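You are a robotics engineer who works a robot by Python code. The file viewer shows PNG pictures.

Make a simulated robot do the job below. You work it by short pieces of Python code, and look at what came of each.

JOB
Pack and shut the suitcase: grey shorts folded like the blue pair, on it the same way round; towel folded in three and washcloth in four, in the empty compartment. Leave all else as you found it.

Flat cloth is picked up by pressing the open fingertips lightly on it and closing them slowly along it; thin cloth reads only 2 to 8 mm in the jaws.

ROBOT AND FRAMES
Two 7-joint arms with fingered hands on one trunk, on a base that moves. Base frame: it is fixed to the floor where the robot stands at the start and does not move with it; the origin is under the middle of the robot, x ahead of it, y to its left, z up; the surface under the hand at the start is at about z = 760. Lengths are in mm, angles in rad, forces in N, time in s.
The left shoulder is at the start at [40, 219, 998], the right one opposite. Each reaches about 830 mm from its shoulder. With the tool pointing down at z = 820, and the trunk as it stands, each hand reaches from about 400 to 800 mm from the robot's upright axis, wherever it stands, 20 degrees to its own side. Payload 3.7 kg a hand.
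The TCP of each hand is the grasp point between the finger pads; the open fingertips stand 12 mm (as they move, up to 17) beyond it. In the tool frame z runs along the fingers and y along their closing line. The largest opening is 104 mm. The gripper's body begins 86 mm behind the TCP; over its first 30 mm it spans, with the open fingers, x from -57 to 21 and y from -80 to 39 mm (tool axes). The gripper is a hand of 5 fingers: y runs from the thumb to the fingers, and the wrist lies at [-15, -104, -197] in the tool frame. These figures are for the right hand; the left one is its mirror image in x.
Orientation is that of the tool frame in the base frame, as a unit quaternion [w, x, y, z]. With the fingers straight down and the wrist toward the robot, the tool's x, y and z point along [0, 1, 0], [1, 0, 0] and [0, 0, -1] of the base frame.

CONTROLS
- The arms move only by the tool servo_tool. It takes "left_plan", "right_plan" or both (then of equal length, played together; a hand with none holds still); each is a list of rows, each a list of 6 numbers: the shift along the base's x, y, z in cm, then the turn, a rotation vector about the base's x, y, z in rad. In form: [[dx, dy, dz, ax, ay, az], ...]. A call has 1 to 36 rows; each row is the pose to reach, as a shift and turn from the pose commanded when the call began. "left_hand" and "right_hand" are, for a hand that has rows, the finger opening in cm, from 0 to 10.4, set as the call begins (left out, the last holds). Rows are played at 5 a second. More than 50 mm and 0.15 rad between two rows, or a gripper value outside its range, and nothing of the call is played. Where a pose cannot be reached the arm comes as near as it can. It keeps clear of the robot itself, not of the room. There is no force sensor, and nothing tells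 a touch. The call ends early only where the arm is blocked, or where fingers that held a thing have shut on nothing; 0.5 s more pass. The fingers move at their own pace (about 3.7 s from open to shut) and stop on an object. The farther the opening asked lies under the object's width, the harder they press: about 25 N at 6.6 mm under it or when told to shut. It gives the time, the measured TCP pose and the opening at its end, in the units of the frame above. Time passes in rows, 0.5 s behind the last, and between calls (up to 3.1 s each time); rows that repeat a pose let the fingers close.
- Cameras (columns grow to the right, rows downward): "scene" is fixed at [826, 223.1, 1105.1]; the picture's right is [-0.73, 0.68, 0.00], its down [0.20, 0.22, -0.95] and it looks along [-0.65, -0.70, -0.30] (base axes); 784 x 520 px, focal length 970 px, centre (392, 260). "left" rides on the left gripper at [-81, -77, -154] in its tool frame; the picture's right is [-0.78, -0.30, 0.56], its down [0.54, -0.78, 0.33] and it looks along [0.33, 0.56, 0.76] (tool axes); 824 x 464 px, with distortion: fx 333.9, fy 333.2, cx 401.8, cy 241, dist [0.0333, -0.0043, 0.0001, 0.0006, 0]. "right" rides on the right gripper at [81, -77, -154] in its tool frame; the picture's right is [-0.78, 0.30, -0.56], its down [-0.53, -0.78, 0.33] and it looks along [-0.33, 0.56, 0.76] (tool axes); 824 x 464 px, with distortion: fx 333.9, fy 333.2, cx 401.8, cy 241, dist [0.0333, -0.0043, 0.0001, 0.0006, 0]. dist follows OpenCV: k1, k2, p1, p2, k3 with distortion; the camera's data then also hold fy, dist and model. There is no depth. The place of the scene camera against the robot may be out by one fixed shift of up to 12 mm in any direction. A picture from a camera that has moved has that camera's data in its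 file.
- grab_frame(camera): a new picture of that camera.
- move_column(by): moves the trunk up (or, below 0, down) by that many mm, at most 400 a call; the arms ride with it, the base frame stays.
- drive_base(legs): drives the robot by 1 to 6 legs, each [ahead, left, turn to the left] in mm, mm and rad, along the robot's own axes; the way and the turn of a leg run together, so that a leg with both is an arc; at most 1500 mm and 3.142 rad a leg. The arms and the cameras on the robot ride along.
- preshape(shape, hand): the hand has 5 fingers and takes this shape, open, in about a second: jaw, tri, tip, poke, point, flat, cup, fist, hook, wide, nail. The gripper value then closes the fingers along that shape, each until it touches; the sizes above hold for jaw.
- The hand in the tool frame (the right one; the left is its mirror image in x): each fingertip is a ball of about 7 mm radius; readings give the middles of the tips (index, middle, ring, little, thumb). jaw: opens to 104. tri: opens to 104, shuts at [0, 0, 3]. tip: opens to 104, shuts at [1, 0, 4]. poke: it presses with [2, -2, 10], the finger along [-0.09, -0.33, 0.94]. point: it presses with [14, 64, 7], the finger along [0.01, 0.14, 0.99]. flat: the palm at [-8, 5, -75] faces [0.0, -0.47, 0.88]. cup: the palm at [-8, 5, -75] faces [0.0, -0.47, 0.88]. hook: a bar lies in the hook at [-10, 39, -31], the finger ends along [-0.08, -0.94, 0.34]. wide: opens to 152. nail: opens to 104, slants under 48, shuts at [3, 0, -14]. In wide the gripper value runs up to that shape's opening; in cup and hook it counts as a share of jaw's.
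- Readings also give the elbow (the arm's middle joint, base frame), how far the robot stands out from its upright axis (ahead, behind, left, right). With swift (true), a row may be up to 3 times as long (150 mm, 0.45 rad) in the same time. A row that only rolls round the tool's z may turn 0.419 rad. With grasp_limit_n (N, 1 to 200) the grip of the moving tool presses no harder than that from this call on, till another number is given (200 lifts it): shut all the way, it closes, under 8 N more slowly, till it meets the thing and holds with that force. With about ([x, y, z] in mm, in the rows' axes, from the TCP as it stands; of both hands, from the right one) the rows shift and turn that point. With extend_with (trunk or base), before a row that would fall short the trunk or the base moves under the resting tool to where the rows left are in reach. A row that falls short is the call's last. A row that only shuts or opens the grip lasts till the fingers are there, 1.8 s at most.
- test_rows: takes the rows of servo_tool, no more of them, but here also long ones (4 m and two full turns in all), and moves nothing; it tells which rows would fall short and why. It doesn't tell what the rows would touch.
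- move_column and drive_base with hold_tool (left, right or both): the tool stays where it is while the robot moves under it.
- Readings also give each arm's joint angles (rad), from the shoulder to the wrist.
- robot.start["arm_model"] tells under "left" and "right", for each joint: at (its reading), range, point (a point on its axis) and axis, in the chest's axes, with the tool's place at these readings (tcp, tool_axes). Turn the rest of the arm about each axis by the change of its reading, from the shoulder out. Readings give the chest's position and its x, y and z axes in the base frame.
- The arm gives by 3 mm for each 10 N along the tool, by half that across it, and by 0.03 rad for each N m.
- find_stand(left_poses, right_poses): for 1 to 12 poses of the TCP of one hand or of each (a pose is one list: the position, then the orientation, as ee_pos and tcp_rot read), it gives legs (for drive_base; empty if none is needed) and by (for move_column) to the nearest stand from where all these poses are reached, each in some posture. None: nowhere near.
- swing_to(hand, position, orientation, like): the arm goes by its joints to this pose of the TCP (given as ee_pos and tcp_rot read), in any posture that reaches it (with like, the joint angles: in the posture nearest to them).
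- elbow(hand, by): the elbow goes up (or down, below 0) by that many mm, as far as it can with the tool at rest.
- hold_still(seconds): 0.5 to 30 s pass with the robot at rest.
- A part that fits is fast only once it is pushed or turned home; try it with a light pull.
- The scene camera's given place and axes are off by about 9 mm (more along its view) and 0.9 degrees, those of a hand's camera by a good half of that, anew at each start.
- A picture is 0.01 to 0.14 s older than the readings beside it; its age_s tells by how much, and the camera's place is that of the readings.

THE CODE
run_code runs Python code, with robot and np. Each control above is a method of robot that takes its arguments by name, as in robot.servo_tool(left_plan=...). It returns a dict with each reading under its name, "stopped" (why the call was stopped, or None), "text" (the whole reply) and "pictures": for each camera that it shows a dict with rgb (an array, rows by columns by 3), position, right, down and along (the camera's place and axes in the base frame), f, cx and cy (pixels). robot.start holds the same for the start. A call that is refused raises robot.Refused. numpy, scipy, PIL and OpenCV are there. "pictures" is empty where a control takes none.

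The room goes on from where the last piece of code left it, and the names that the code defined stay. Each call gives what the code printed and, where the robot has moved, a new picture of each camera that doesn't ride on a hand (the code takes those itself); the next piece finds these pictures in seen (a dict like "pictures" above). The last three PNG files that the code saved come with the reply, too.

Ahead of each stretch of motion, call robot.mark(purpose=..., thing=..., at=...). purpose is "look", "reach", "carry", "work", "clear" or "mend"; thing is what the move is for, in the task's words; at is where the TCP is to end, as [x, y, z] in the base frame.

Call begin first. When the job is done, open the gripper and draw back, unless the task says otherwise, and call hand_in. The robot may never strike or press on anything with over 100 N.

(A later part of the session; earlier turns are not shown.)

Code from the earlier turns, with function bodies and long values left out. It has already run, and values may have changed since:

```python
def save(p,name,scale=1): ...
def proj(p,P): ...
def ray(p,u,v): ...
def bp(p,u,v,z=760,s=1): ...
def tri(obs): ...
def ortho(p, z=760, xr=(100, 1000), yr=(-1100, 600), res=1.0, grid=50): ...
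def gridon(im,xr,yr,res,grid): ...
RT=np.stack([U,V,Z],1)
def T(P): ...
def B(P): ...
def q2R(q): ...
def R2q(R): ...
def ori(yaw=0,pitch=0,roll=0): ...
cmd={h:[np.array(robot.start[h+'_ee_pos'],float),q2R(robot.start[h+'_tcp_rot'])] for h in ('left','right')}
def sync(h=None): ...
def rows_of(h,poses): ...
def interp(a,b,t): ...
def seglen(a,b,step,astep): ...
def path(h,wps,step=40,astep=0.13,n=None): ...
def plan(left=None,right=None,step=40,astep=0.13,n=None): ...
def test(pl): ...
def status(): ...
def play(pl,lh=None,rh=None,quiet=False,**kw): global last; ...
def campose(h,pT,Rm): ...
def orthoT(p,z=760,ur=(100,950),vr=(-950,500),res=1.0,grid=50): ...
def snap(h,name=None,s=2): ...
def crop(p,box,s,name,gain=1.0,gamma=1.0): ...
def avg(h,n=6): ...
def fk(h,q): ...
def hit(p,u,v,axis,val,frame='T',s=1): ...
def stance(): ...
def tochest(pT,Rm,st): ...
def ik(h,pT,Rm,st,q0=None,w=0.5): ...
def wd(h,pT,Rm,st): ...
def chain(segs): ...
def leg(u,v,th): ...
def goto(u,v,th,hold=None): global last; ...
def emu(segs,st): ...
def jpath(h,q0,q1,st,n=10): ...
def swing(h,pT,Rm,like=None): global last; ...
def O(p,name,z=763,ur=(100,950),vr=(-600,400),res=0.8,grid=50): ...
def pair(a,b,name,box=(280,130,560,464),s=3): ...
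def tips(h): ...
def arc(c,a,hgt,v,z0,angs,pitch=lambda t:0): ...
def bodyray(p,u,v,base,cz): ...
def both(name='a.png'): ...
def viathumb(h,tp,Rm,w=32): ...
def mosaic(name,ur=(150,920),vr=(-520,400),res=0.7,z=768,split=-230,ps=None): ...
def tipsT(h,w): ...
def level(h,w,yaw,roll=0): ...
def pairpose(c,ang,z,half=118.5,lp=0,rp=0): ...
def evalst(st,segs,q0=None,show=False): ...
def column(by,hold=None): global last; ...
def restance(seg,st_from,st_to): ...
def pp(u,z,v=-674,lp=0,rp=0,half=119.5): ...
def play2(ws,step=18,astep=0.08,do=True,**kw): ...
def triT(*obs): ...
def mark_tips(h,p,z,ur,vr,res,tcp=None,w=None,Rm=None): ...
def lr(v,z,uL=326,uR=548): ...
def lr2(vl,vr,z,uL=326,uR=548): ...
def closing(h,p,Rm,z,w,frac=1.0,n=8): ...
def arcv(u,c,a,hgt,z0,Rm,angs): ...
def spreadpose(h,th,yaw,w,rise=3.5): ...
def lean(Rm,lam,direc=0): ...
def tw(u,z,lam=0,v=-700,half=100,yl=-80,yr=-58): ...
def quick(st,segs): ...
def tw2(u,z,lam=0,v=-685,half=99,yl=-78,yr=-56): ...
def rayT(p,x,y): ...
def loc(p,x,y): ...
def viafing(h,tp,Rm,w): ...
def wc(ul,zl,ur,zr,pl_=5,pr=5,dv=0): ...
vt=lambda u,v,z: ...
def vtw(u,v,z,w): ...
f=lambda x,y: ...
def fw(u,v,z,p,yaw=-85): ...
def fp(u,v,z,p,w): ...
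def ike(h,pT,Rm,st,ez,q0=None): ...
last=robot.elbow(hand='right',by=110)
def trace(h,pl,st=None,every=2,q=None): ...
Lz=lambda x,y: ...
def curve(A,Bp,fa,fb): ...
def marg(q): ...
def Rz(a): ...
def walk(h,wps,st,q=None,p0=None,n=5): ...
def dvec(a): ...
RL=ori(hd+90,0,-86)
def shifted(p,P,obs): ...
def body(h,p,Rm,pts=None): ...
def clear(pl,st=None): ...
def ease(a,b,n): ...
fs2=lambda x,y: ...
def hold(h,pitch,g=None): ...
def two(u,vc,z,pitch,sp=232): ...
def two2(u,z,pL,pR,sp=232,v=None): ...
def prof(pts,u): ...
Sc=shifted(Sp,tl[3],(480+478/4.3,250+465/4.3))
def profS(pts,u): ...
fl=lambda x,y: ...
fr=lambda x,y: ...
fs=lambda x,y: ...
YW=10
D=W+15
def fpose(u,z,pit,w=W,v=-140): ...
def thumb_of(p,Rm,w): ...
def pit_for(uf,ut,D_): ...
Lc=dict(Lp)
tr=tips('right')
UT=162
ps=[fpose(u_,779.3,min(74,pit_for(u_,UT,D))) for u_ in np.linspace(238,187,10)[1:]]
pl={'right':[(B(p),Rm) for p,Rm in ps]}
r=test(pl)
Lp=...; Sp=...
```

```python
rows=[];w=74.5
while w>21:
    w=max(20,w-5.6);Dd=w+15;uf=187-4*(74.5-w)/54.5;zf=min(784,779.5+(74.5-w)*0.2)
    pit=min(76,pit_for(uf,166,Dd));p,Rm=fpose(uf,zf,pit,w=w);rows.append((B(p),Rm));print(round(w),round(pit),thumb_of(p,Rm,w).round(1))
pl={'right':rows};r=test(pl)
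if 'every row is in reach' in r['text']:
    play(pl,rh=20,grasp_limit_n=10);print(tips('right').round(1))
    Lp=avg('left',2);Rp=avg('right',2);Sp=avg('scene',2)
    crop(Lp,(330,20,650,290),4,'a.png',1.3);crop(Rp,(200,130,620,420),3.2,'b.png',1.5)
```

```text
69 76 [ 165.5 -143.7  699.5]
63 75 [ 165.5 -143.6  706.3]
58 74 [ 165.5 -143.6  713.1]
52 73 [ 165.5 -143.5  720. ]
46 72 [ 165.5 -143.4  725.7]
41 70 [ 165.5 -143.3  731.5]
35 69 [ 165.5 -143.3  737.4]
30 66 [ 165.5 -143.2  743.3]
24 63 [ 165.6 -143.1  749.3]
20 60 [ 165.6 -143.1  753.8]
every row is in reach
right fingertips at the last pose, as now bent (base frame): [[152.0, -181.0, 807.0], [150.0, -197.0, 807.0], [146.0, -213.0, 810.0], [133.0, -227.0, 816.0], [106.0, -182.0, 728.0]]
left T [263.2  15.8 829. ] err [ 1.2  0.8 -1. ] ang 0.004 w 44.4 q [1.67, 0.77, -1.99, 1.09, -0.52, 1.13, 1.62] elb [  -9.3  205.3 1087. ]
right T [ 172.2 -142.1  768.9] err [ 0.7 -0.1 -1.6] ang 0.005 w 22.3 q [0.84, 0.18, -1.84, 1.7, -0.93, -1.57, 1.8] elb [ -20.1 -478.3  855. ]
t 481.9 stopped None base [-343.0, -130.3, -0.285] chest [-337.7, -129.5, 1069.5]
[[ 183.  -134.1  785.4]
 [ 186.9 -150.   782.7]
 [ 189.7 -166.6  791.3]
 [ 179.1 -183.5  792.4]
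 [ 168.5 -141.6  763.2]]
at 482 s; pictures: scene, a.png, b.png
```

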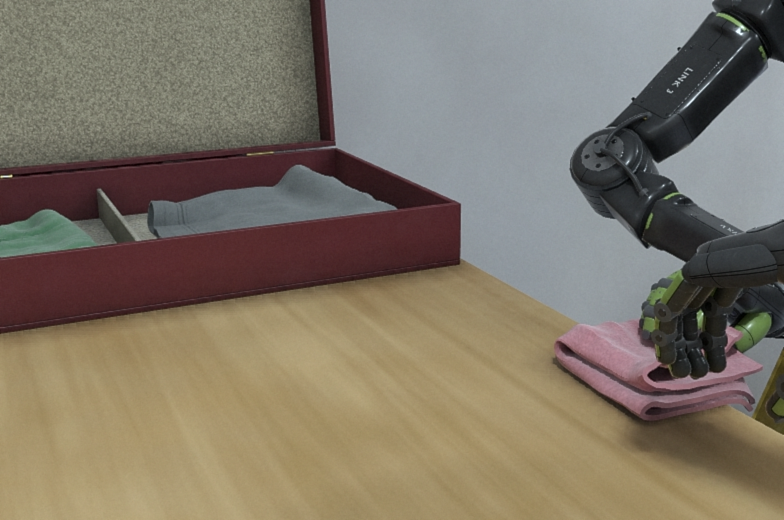

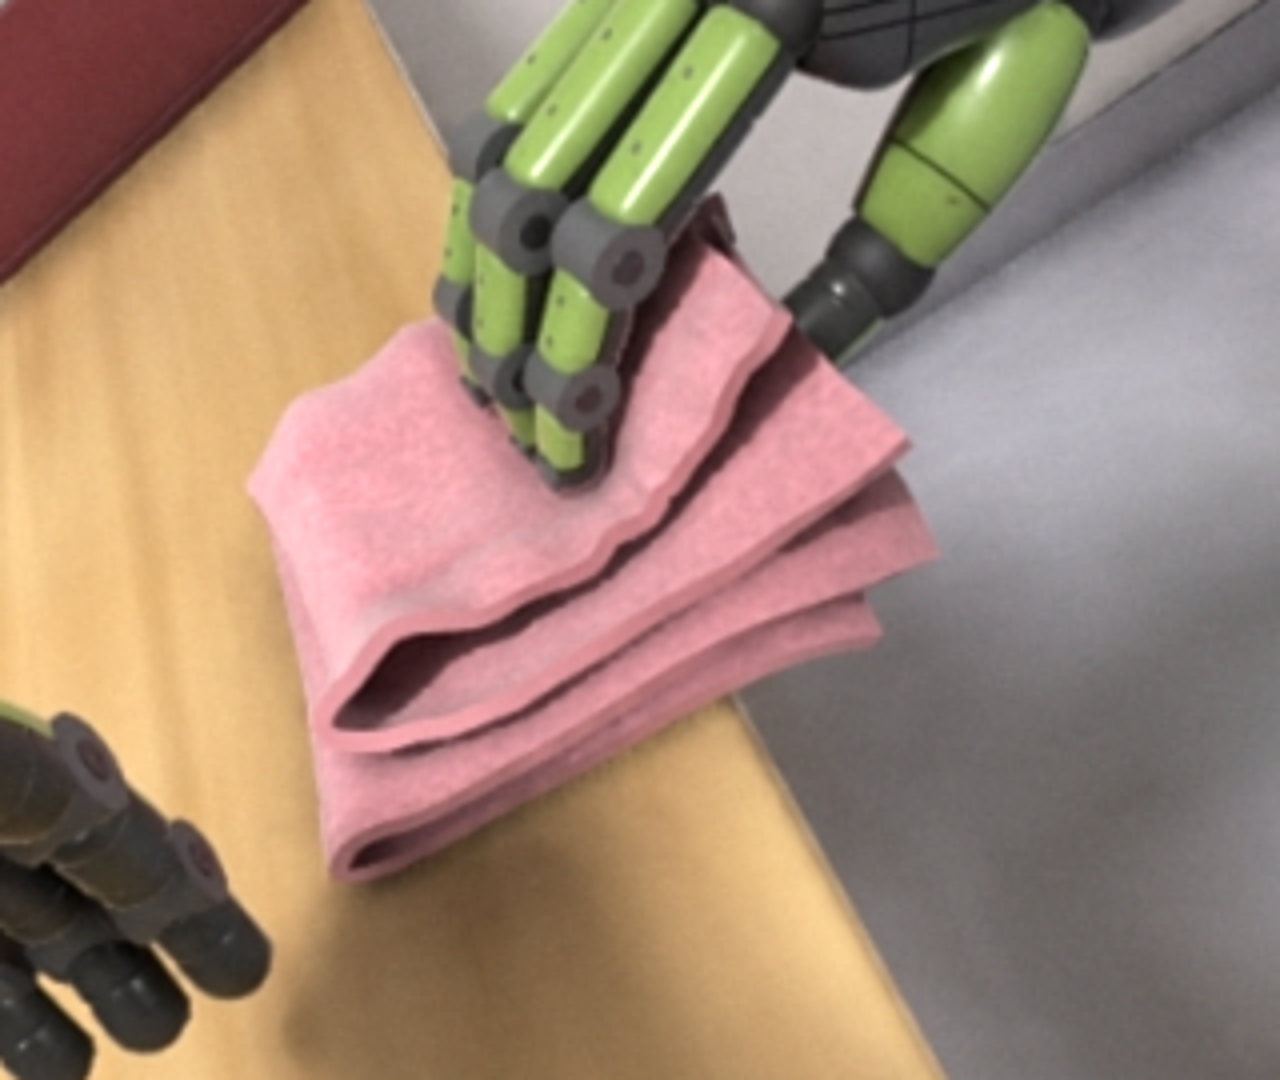

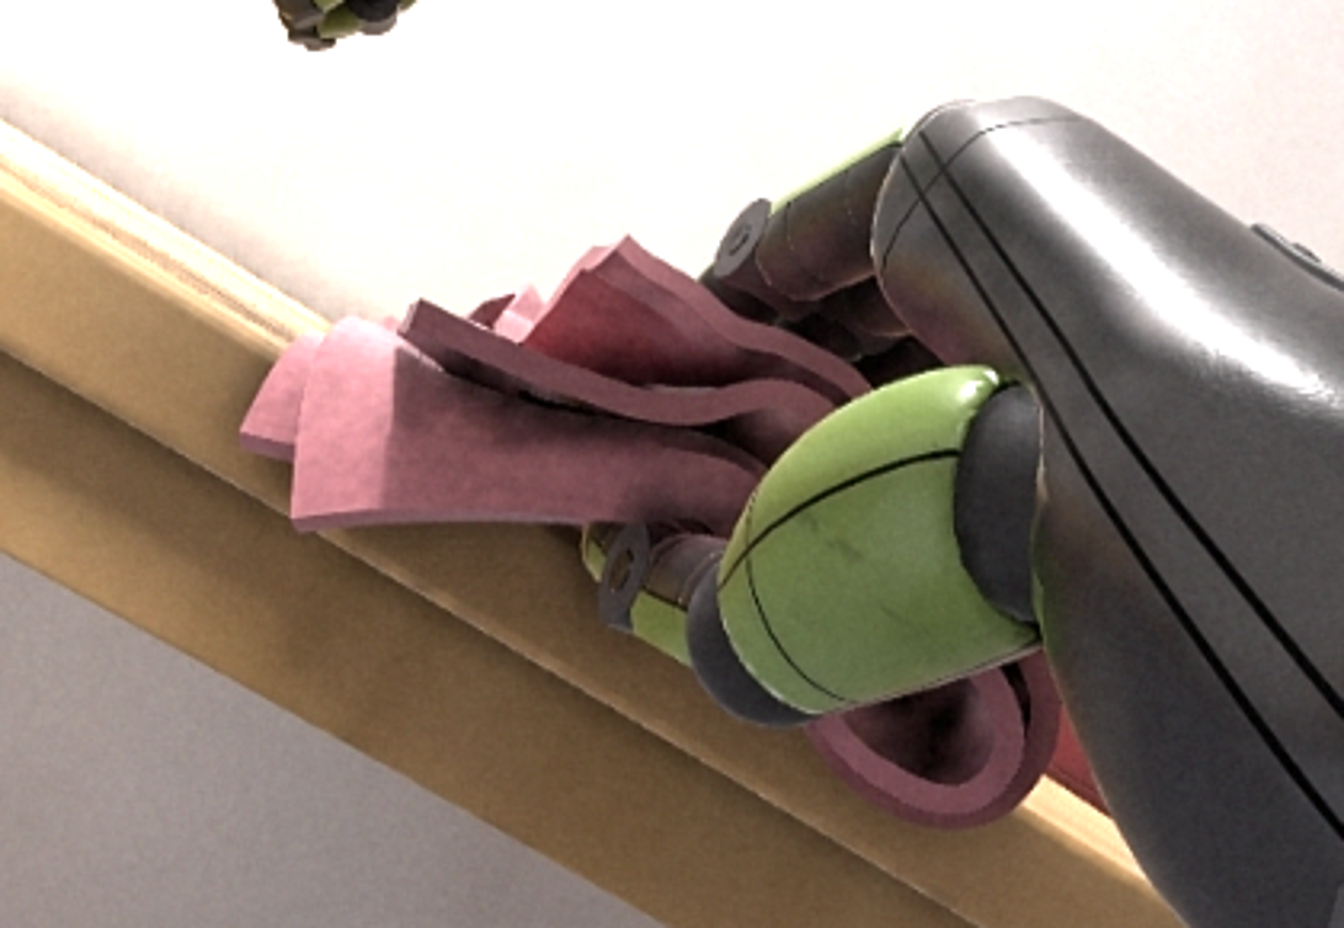

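```python
robot.mark(purpose='carry',thing='washcloth',at=B([672,-620,815]).tolist())
a=tuple(cmd['right'])
play({'right':[a,(a[0]+[0,0,2],a[1]),(a[0]+[0,0,4],a[1])]},rh=0,grasp_limit_n=12,quiet=True);print(last['right_width'],tips('right').round(1))
pl=plan(right=[((178,-143,805),ori(YW,58)),((198,-148,850),ori(8,55)),((222,-165,900),ori(4,52)),((235,-200,945),ori(0,50))],step=18,astep=0.09);r=test(pl)
print(clear(pl))
if 'every row is in reach' in r['text']:
    play(pl);print(tips('right').round(1))
    Lp=avg('left',2);Rp=avg('right',2);Sp=avg('scene',2)
    both('a.png');crop(Sp,(450,50,784,400),3.3,'s.png',1.2)
```

```text
18.0 [[ 184.  -134.5  788.4]
 [ 185.9 -150.   786.8]
 [ 188.  -166.9  793.8]
 [ 176.9 -184.   793.3]
 [ 171.1 -140.8  770.1]]
every row is in reach
right fingertips at the last pose, as now bent (base frame): [[186.0, -256.0, 957.0], [181.0, -272.0, 955.0], [178.0, -287.0, 962.0], [160.0, -298.0, 964.0], [169.0, -255.0, 941.0]]
0 gap 150 tcp dist 184 L (np.float64(0.57), 0, [-10, 205, 1085]) R (np.float64(0.45), 0, [-16, -482, 866])
2 gap 137 tcp dist 177 L (np.float64(0.57), 0, [-10, 205, 1085]) R (np.float64(0.45), 0, [-4, -485, 882])
4 gap 129 tcp dist 178 L (np.float64(0.57), 0, [-10, 205, 1085]) R (np.float64(0.43), 0, [7, -486, 897])
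6 gap 132 tcp dist 191 L (np.float64(0.57), 0, [-10, 205, 1085]) R (np.float64(0.4), 0, [16, -488, 913])
8 gap 148 tcp dist 215 L (np.float64(0.57), 0, [-10, 205, 1085]) R (np.float64(0.36), 0, [23, -494, 928])
10 gap 173 tcp dist 245 L (np.float64(0.57), 0, [-10, 205, 1085]) R (np.float64(0.33), 0, [28, -504, 942])
128.72716200683104
left T [263.3  15.7 829.1] err [ 1.3  0.7 -0.9] ang 0.004 w 44.4 q [1.68, 0.77, -1.99, 1.1, -0.52, 1.13, 1.62] elb [  -9.5  206.3 1087. ]
right T [ 234.8 -199.9  943.7] err [-0.2  0.1 -1.3] ang 0.006 w 17.7 q [1.12, 0.27, -1.42, 2.04, -0.36, -1.7, 1.37] elb [  30.  -504.5  938.1]
t 485.8 stopped None base [-343.0, -130.3, -0.285] chest [-337.3, -129.9, 1069.8]
[[ 249.9 -194.5  955.8]
 [ 247.6 -210.7  953.3]
 [ 245.3 -227.   956.5]
 [ 235.6 -242.   963.6]
 [ 233.  -198.5  940.4]]
at 486 s; pictures: scene, a.png, s.png
```

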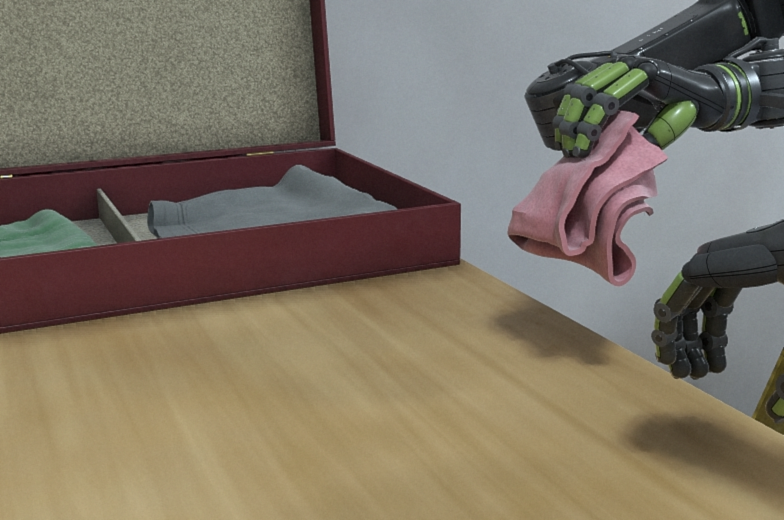

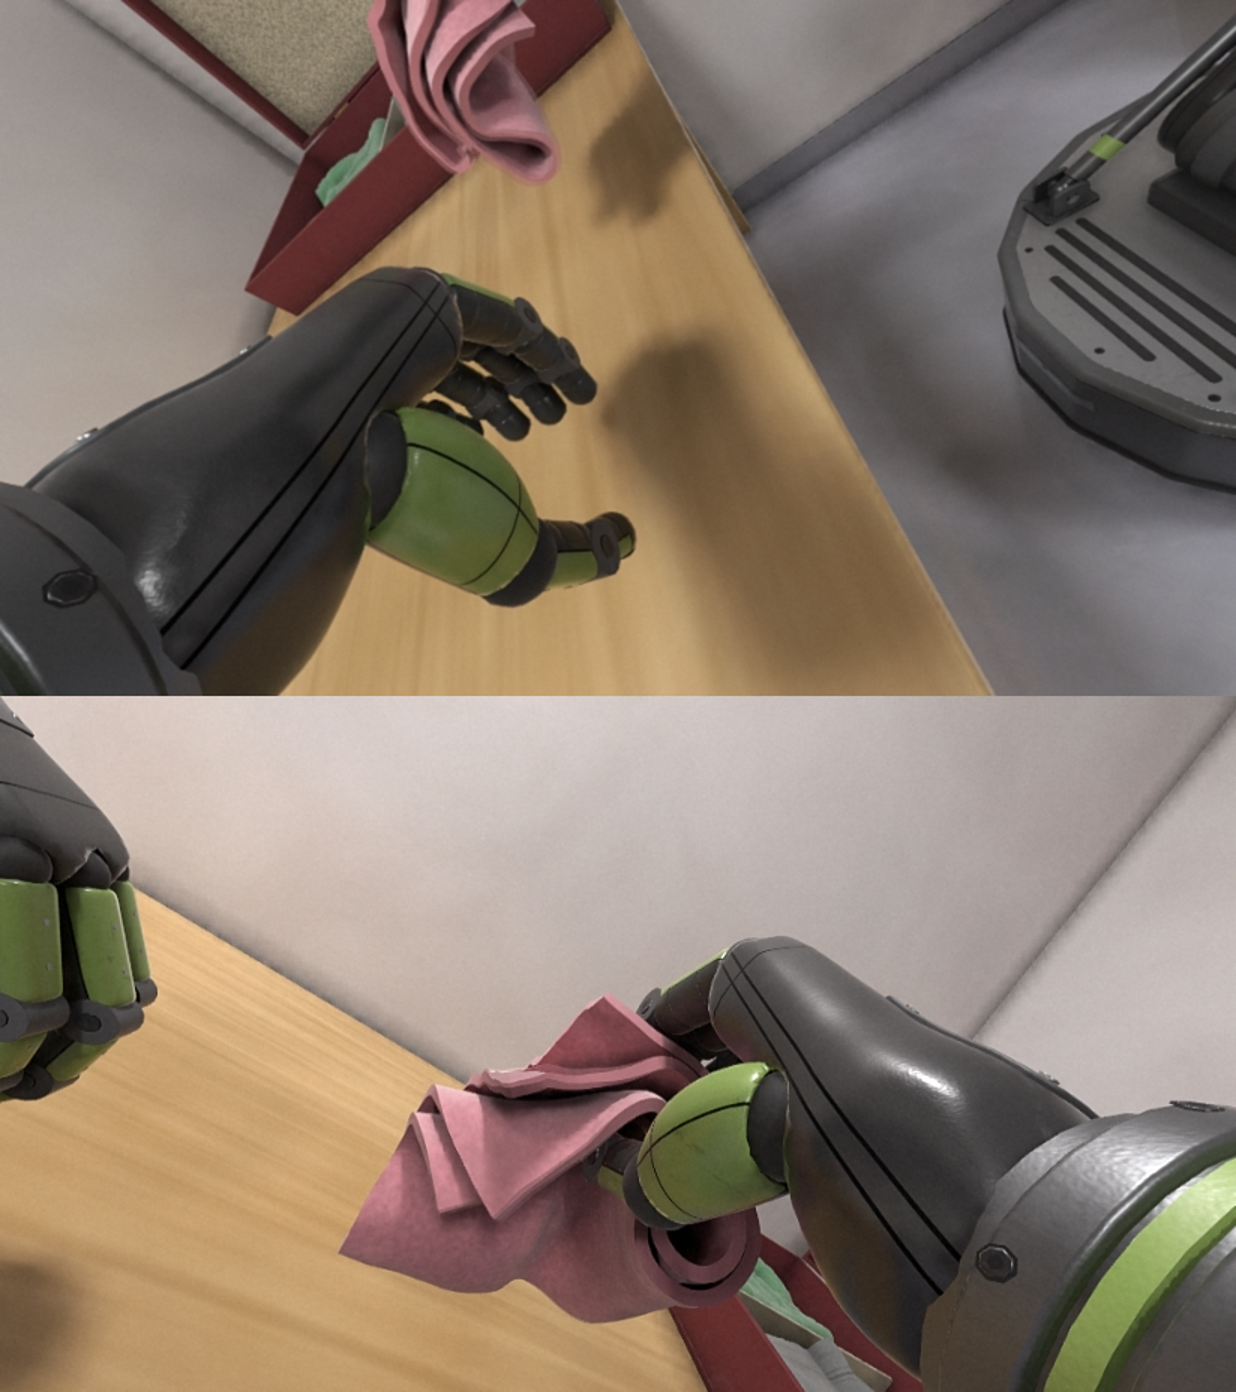

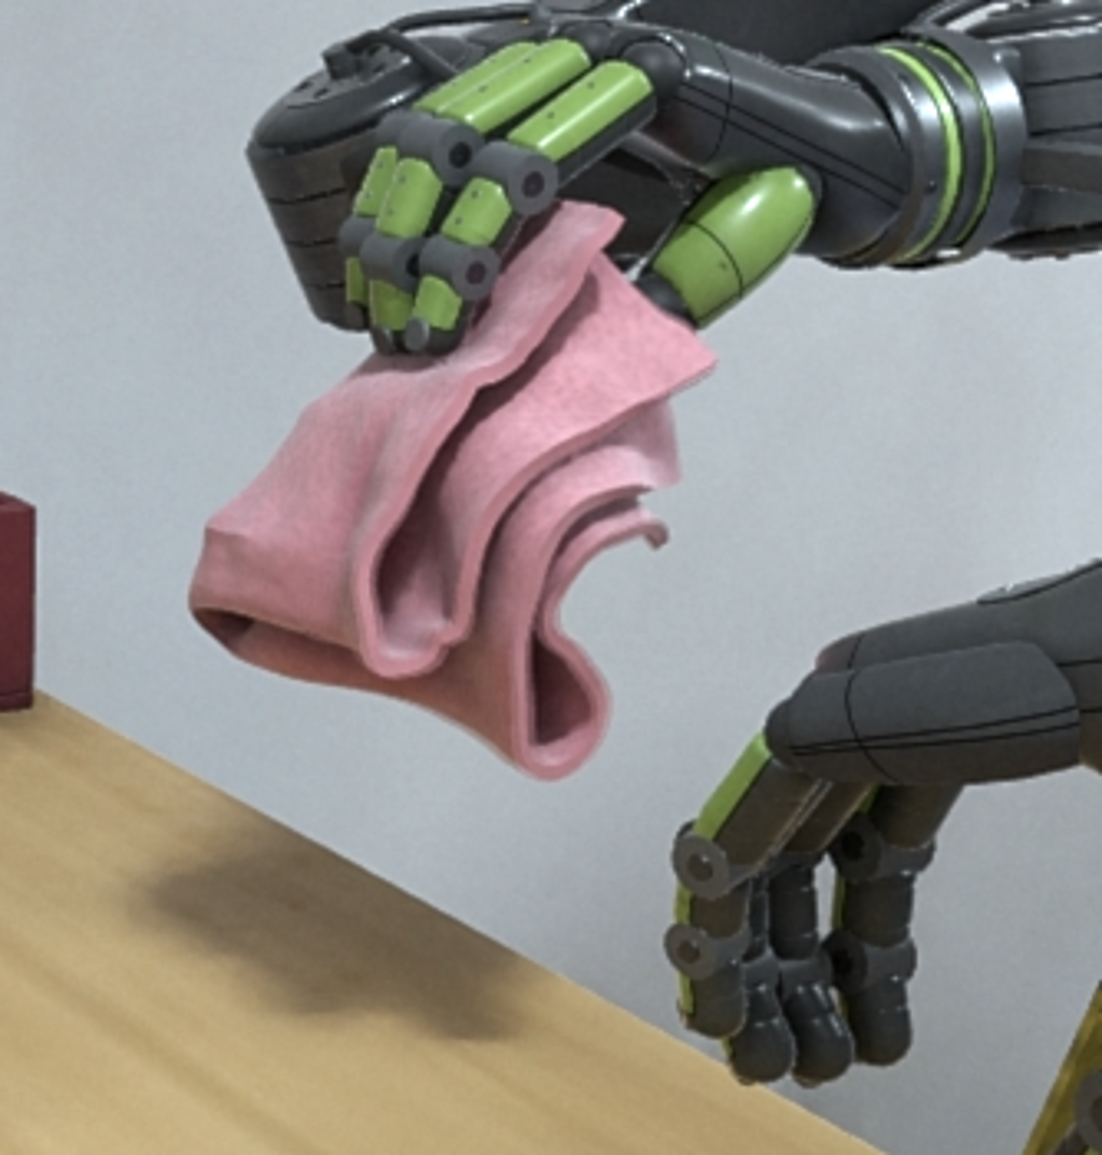

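```python
Lp=avg('left',3);Rp=avg('right',3);Sp=avg('scene',3)
tr=tips('right');P_=T(cmd['right'][0])
Sc2=shifted(Sp,tr[0],(450+437/3.3,50+332/3.3))
fs=lambda x,y:(Sc2,450+x/3.3,50+y/3.3);fr=lambda x,y:(Rp,x/1.5,(y-696)/1.5+9)
for nm,o in dict(L1=(fs(622,218),fr(605,997)),L2=(fs(715,362),fr(480,1085)),L3=(fs(680,483),fr(497,1218)),L4=(fs(660,545),fr(443,1213)),F=(fs(550,778),fr(340,1252))).items():
    X,r_=triT(*o);print(nm,(X-P_).round(),np.round(r_).tolist())
print('right far',(hit(Sc2,450+192/3.3,50+605/3.3,1,P_[1]-55)-P_).round())
crop(Rp,(200,170,540,430),4,'a.png',1.3);crop(Lp,(220,0,420,140),6,'b.png',1.2)
```

```text
L1 [-15.  36.  41.] [[0.0, 0.0], [0.0, -0.0]]
L2 [-33.  54.   4.] [[2.0, 4.0], [8.0, -5.0]]
L3 [-42.  33. -27.] [[-0.0, -1.0], [-2.0, 1.0]]
L4 [-29.  42. -40.] [[-0.0, -1.0], [-1.0, 1.0]]
F [ 11.  54. -91.] [[-0.0, -1.0], [-1.0, 1.0]]
right far [ 44. -55. -71.]
at 487 s; pictures: a.png, b.png
```

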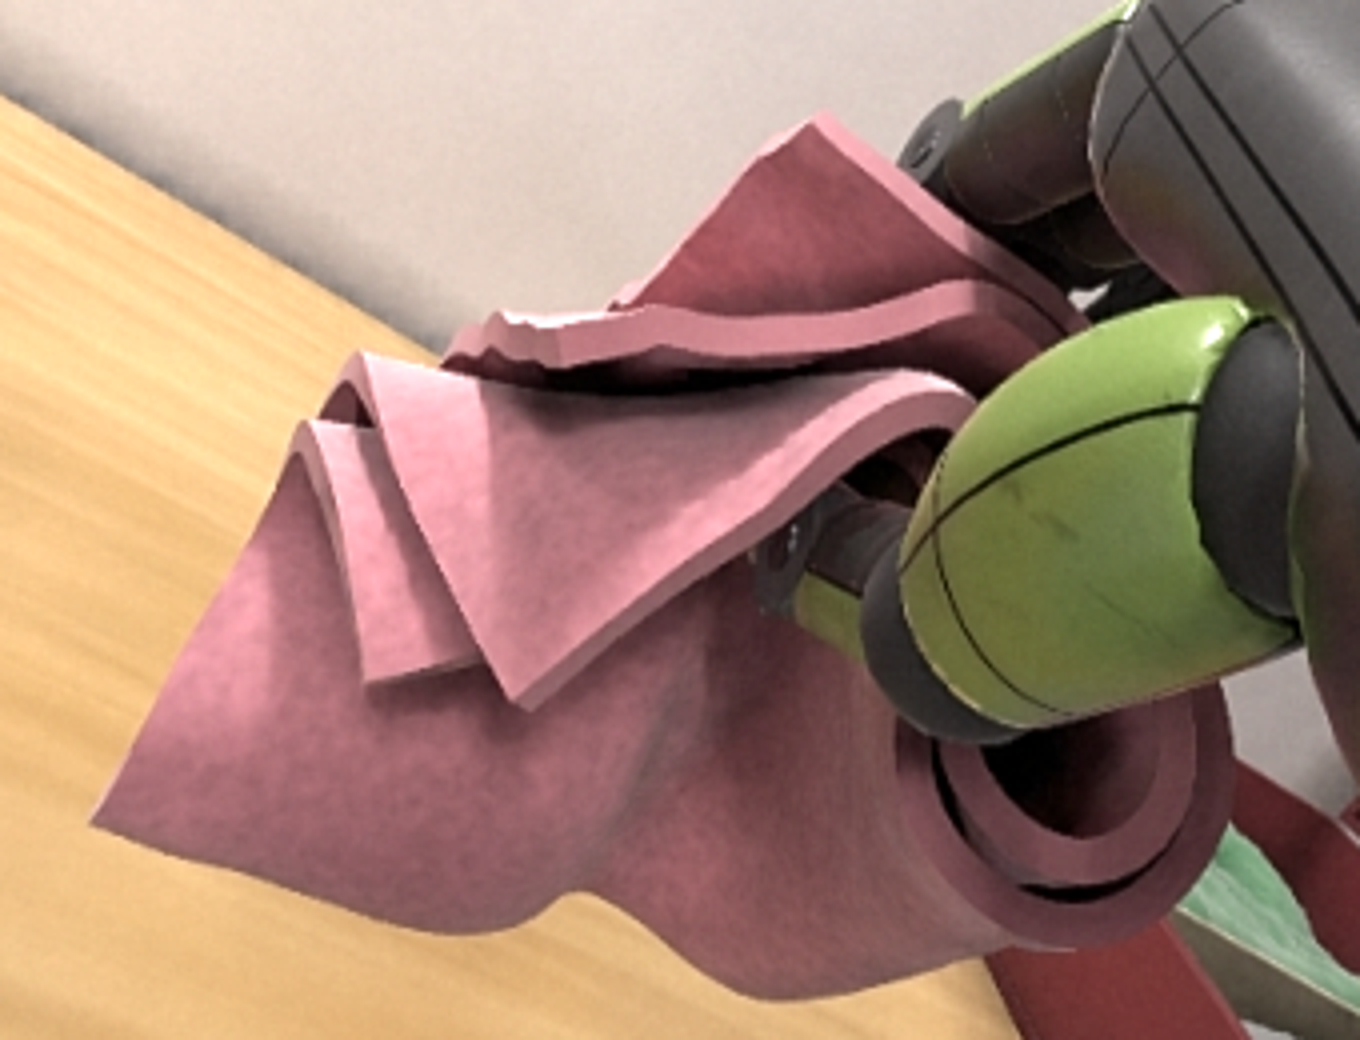

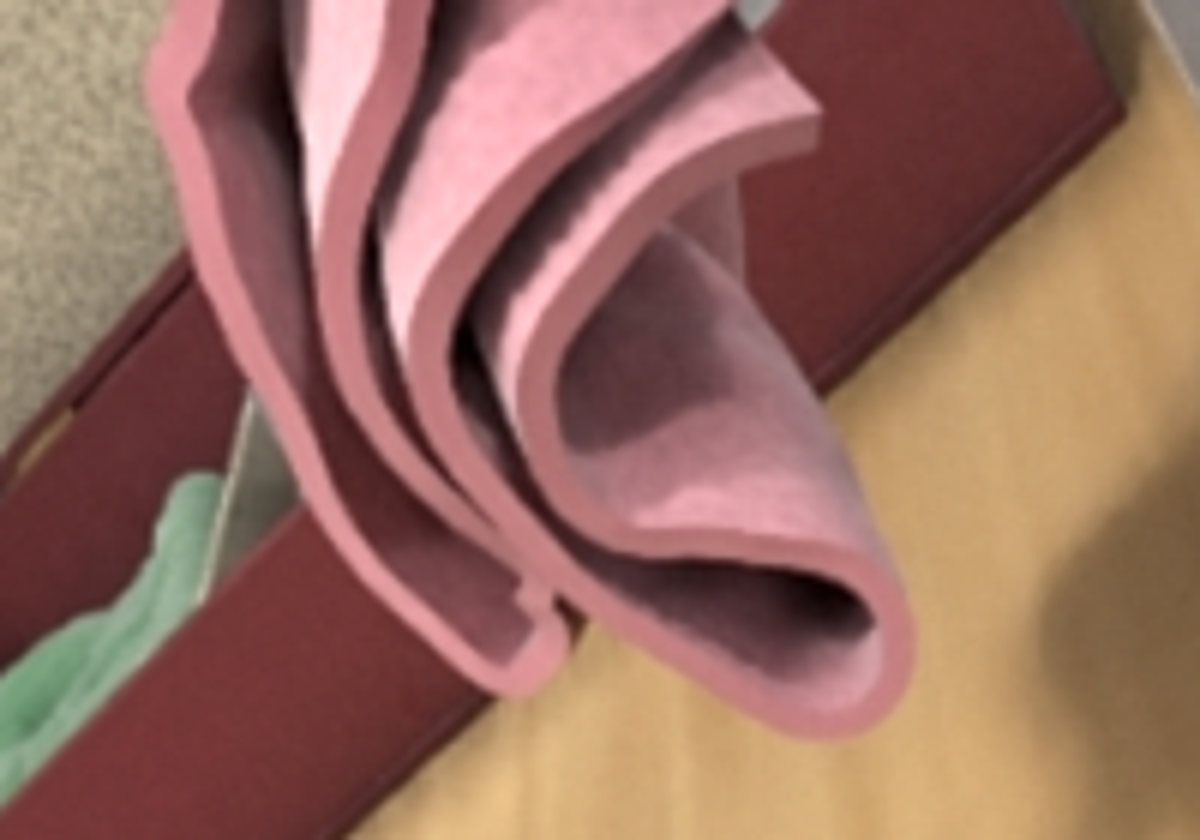

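```python
A_=[((715,-660,960),ori(8,50)),((722,-660,888),ori(8,48)),((675,-680,850),ori(10,40)),((642,-705,817),ori(10,32)),((590,-705,835),ori(10,25))]
B_=[((705,-770,960),ori(-75,48)),((705,-770,888),ori(-80,46)),((692,-720,850),ori(-80,40)),((665,-685,817),ori(-80,33)),((665,-620,830),ori(-80,25))]
def rel(st_):
    "the right hand's pose after driving to st_"
    s0=stance();d_=T(cmd['right'][0])-[s0[0],s0[1],0];Rr=Rz(st_[2]-s0[2])
    return (B(Rr@d_+[st_[0],st_[1],st_[3]-s0[3]]),RT@Rr@RT.T@cmd['right'][1])
for nm,W_ in (('u',A_),('v',B_)):
    for st_ in ((48,-200,0,1070),(50,-280,0,1070),(50,-340,0,1070),(45,-260,-15,1070)):
        q=None;p0=rel(st_);print(nm,st_)
        for w_ in W_:
            q,m,e,el,ez=walk('right',[w_],st_,q,p0,n=6 if q is None else 2);p0=(B(w_[0]),w_[1])
            print('   ',q.round(2).tolist(),round(m,2),round(e,1),el.round(),round(wd('right',*w_,st_)))
```

```text
u (48, -200, 0, 1070)
    [1.14, 1.21, -1.17, 1.31, -0.17, 0.07, 1.6] 1.2 0.0 [ 208. -707. 1024.] 508
    [0.87, 1.09, -0.92, 1.19, -0.18, 0.12, 1.46] 1.16 0.0 [ 219. -691.  977.] 526
    [0.9, 1.23, -1.1, 1.26, -0.19, 0.17, 1.57] 1.23 0.0 [ 189. -710. 1002.] 515
    [1.02, 1.3, -1.33, 1.25, -0.29, 0.22, 1.74] 1.22 0.0 [ 178. -718. 1022.] 517
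    [1.34, 1.47, -1.65, 1.47, -0.86, 0.24, 2.37] 0.63 0.0 [ 138. -730. 1058.] 479
u (50, -280, 0, 1070)
    [1.17, 1.18, -1.24, 1.54, -0.12, -0.2, 1.56] 0.97 0.0 [ 219. -783. 1024.] 465
    [0.88, 1.07, -1.0, 1.43, -0.32, -0.14, 1.6] 1.08 0.0 [ 225. -768.  975.] 486
    [0.94, 1.22, -1.2, 1.52, -0.21, -0.1, 1.61] 1.0 0.0 [ 195. -789. 1004.] 470
    [1.21, 1.31, -1.58, 1.53, -0.06, -0.06, 1.57] 0.98 0.0 [ 185. -798. 1035.] 467
    [2.13, 1.38, -2.56, 1.73, 0.47, -0.11, 1.19] 0.01 0.0 [ 158. -806. 1095.] 426
u (50, -340, 0, 1070)
    [1.18, 1.11, -1.26, 1.66, -0.09, -0.38, 1.51] 0.86 0.0 [ 237. -833. 1018.] 442
    [0.97, 1.03, -1.14, 1.55, -0.32, -0.33, 1.63] 0.96 0.0 [ 242. -820.  977.] 464
    [1.01, 1.17, -1.28, 1.65, -0.16, -0.29, 1.57] 0.86 0.0 [ 211. -842. 1002.] 443
    [1.14, 1.26, -1.5, 1.67, 0.05, -0.25, 1.44] 0.84 0.0 [ 195. -853. 1025.] 438
    [1.38, 1.4, -1.7, 1.87, 0.52, -0.36, 1.04] 0.64 0.0 [ 161. -866. 1055.] 394
u (45, -260, -15, 1070)
    [1.36, 0.74, -1.42, 1.18, -0.02, -0.03, 1.44] 1.14 0.0 [ 210. -735. 1024.] 529
    [1.18, 0.65, -1.26, 1.05, -0.09, 0.04, 1.36] 1.01 0.0 [ 218. -715.  976.] 548
    [1.27, 0.8, -1.52, 1.17, -0.03, 0.06, 1.46] 1.04 0.0 [ 189. -745. 1004.] 531
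    [1.42, 0.86, -1.81, 1.19, 0.01, 0.09, 1.57] 0.76 0.0 [ 180. -756. 1033.] 527
    [1.78, 0.93, -2.26, 1.44, 0.08, 0.03, 1.7] 0.31 0.0 [ 156. -768. 1102.] 486
v (48, -200, 0, 1070)
    [1.28, 0.65, -1.12, 0.87, -0.25, -1.48, 1.51] 0.53 0.0 [ 343. -594. 1005.] 570
    [1.24, 0.5, -1.13, 0.58, -0.27, -1.42, 1.65] 0.54 0.0 [ 362. -553.  986.] 596
    [1.16, 0.51, -1.09, 0.78, -0.21, -1.57, 1.65] 0.44 0.0 [ 352. -557.  965.] 580
    [1.06, 0.57, -1.04, 1.0, -0.12, -1.7, 1.66] 0.3 0.0 [ 334. -573.  946.] 554
    [1.09, 0.5, -0.98, 1.08, -0.04, -1.84, 1.62] 0.17 0.0 [ 347. -555.  950.] 544
v (50, -280, 0, 1070)
    [1.26, 0.57, -1.12, 1.02, -0.29, -1.69, 1.49] 0.32 0.0 [ 355. -654.  996.] 552
    [1.2, 0.45, -1.13, 0.77, -0.3, -1.65, 1.63] 0.36 0.0 [ 366. -619.  973.] 580
    [1.14, 0.42, -1.09, 0.88, -0.25, -1.76, 1.66] 0.25 0.0 [ 363. -609.  955.] 569
    [1.05, 0.44, -1.04, 1.06, -0.18, -1.87, 1.68] 0.14 0.0 [ 350. -618.  934.] 547
    [1.09, 0.35, -0.98, 1.09, -0.11, -1.97, 1.65] 0.04 0.0 [ 364. -590.  941.] 543
v (50, -340, 0, 1070)
    [1.26, 0.48, -1.13, 1.05, -0.32, -1.81, 1.48] 0.2 0.0 [ 368. -686.  991.] 548
    [1.2, 0.36, -1.13, 0.81, -0.32, -1.77, 1.63] 0.24 0.0 [ 375. -652.  969.] 577
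    [1.14, 0.31, -1.09, 0.87, -0.28, -1.85, 1.66] 0.15 0.0 [ 373. -636.  951.] 570
    [1.06, 0.32, -1.04, 1.03, -0.22, -1.95, 1.69] 0.05 0.0 [ 361. -641.  930.] 550
    [1.01, 0.13, -0.75, 1.02, -0.42, -2.0, 1.55] 0.01 0.0 [ 365. -586.  917.] 552
v (45, -260, -15, 1070)
    [1.45, -0.06, -1.21, 0.13, -0.31, -1.22, 1.61] 0.1 3.5 [ 340. -524. 1042.] 617
    [1.35, -0.06, -1.2, 0.13, -0.33, -1.23, 1.72] 0.1 22.4 [ 336. -524. 1010.] 643
    [1.32, -0.13, -1.16, 0.13, -0.27, -1.3, 1.73] 0.1 17.6 [ 336. -502. 1001.] 631
    [1.24, -0.08, -1.1, 0.35, -0.22, -1.48, 1.69] 0.32 5.3 [ 328. -517.  979.] 608
    [1.27, -0.12, -1.03, 0.46, -0.15, -1.62, 1.64] 0.28 0.0 [ 332. -504.  987.] 604
at 487 s; pictures: none, as the robot has not moved
```

```python
robot.mark(purpose='carry',thing='washcloth',at=B([648,-705,817]).tolist())
goto(45,-205,0)
pl=plan(right=[((660,-400,985),ori(4,52)),((715,-600,970),ori(8,52)),((725,-655,935),ori(8,52))],step=30,astep=0.1);r=test(pl)
print(len(pl['right']));trace('right',pl,every=4)
if 'every row is in reach' in r['text']:
    play(pl)
    Rp=avg('right',3);Sp=avg('scene',2);save(Rp,'a.png',1.6);O(Rp,'o.png',z=793,ur=(500,820),vr=(-930,-480),res=0.4,grid=25)
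```

```text
stance [  54.3 -205.9   -0.1 1069.6] hands moved {'left': array([342. ,  18.6,  -0.7]), 'right': array([341.4,  18.4,  -0.6])} None
left T [604.   33.6 829.3] err [0. 0. 0.] ang 0.000 w 44.4 q [1.68, 0.77, -1.99, 1.1, -0.52, 1.13, 1.62] elb [ 331.1  223.4 1087.1]
right T [ 576.4 -181.6  944.4] err [0. 0. 0.] ang 0.000 w 17.7 q [1.12, 0.27, -1.42, 2.04, -0.35, -1.7, 1.36] elb [ 372.6 -486.7  938.1]
t 489.7 stopped None base [-4.9, -212.9, -0.283] chest [-4.8, -208.6, 1069.6]
every row is in reach
right fingertips at the last pose, as now bent (base frame): [[530.0, -827.0, 948.0], [526.0, -843.0, 945.0], [520.0, -858.0, 946.0], [509.0, -872.0, 955.0], [513.0, -829.0, 932.0]]
18
0 [1.13, 0.35, -1.4, 2.07, -0.33, -1.63, 1.37] 0.0 elb [ 369. -515.  943.] tcp [ 586. -208.  949.]
4 [1.15, 0.71, -1.31, 2.13, -0.2, -1.31, 1.41] 0.0 elb [ 326. -616.  973.] tcp [ 626. -312.  969.]
8 [1.17, 1.0, -1.24, 2.02, -0.11, -0.91, 1.46] 0.0 elb [ 267. -681. 1004.] tcp [ 665. -418.  984.]
12 [1.13, 1.18, -1.2, 1.78, -0.14, -0.46, 1.55] 0.0 elb [ 222. -709. 1019.] tcp [ 695. -527.  975.]
16 [0.95, 1.16, -0.97, 1.41, -0.24, -0.03, 1.58] 0.0 elb [ 214. -708.  999.] tcp [ 721. -631.  950.]
17 [0.88, 1.13, -0.87, 1.3, -0.25, 0.06, 1.54] 0.0 elb [ 216. -703.  985.] tcp [ 725. -655.  935.]
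left T [603.9  32.4 829.3] err [-0.1 -1.2  0. ] ang 0.003 w 44.4 q [1.68, 0.77, -1.99, 1.1, -0.52, 1.13, 1.62] elb [ 331.1  223.4 1087.1]
right T [ 725.2 -654.6  935.8] err [0.2 0.4 0.8] ang 0.004 w 17.4 q [0.89, 1.14, -0.88, 1.31, -0.24, 0.06, 1.54] elb [ 214.4 -703.   987.1]
t 495.0 stopped None base [-4.9, -212.9, -0.283] chest [-5.4, -210.6, 1069.2]
at 495 s; pictures: scene, a.png, o.png
```

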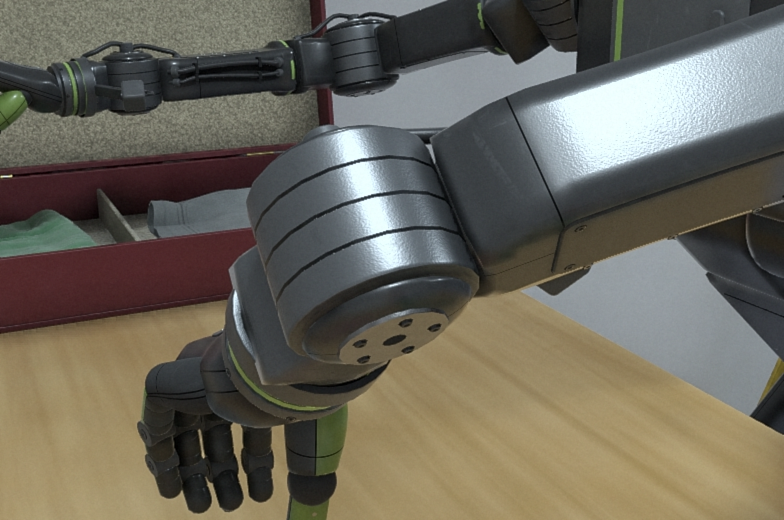

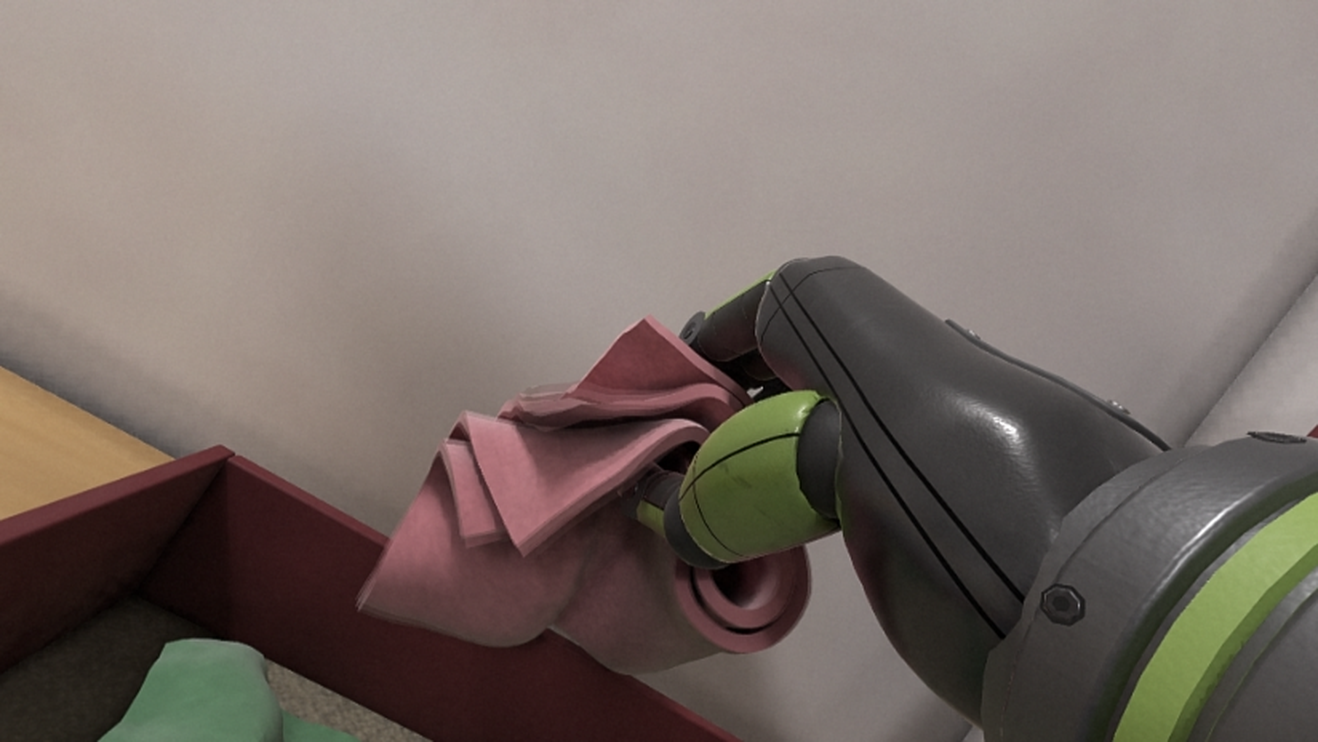

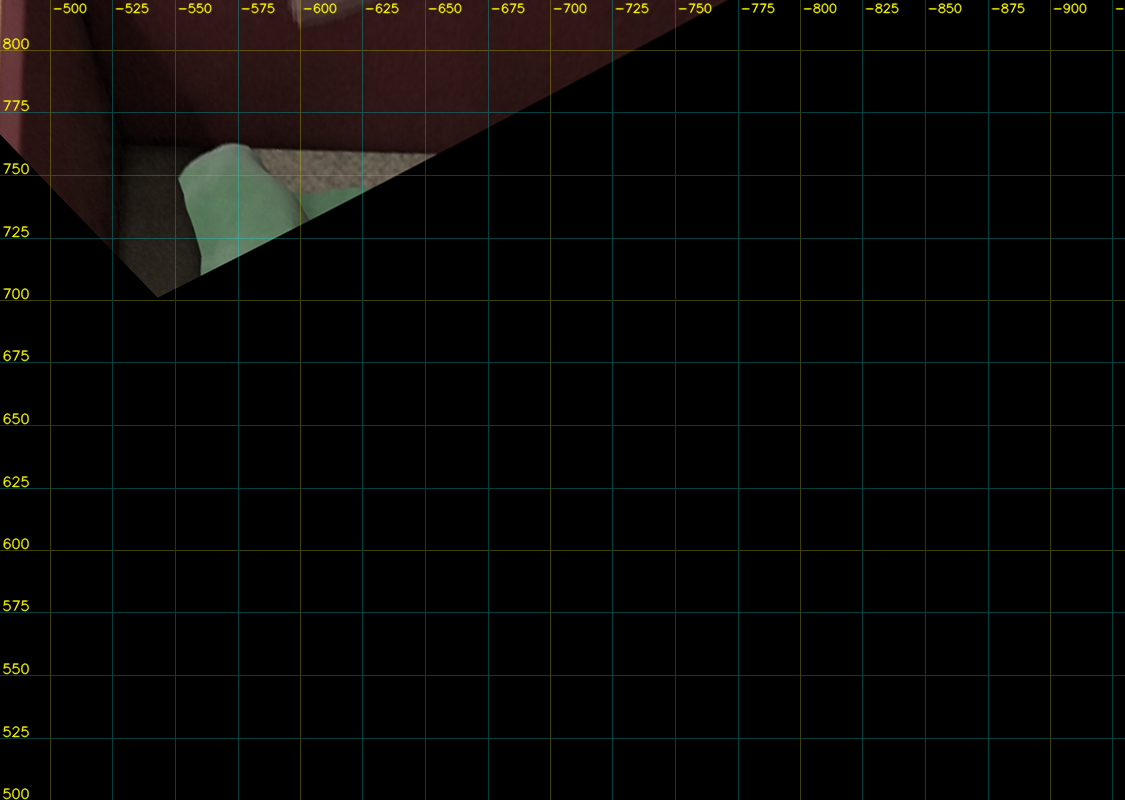

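```python
wp=[((730,-655,900),ori(8,51)),((708,-659,876),ori(8,50)),((682,-667,858),ori(9,46)),((660,-678,845),ori(10,41))]
pl=plan(right=wp,step=13,astep=0.08);r=test(pl);trace('right',pl,every=4)
if 'every row is in reach' in r['text']:
    play(pl)
    Rp=avg('right',3);Lp=avg('left',3);Sp=avg('scene',2);crop(Rp,(130,150,600,464),2.8,'a.png',1.5);crop(Sp,(0,60,260,280),4.5,'s.png',1.3);save(Lp,'b.png',1.5)
```

```text
every row is in reach
right fingertips at the last pose, as now bent (base frame): [[463.0, -831.0, 855.0], [460.0, -847.0, 853.0], [454.0, -862.0, 854.0], [446.0, -877.0, 865.0], [443.0, -833.0, 842.0]]
0 [0.84, 1.1, -0.84, 1.28, -0.25, 0.08, 1.51] 0.0 elb [ 218. -700.  977.] tcp [ 727. -655.  922.]
4 [0.65, 1.07, -0.67, 1.29, -0.26, 0.1, 1.44] 0.0 elb [ 204. -696.  951.] tcp [ 711. -659.  879.]
8 [0.62, 1.21, -0.77, 1.36, -0.23, 0.12, 1.52] 0.0 elb [ 176. -716.  979.] tcp [ 670. -673.  851.]
9 [0.65, 1.26, -0.85, 1.37, -0.23, 0.13, 1.56] 0.0 elb [ 171. -720.  990.] tcp [ 660. -678.  845.]
left T [603.8  32.3 829.4] err [-0.1 -1.3  0.1] ang 0.003 w 44.4 q [1.67, 0.77, -1.99, 1.09, -0.52, 1.13, 1.62] elb [ 331.1  223.6 1086.2]
right T [ 659.9 -677.7  845.8] err [-0.1  0.3  0.8] ang 0.005 w 16.5 q [0.66, 1.27, -0.86, 1.38, -0.2, 0.13, 1.54] elb [ 169.3 -720.1  992.2]
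t 498.5 stopped None base [-4.9, -212.9, -0.283] chest [-5.9, -210.7, 1069.2]
at 499 s; pictures: scene, a.png, s.png, b.png
```

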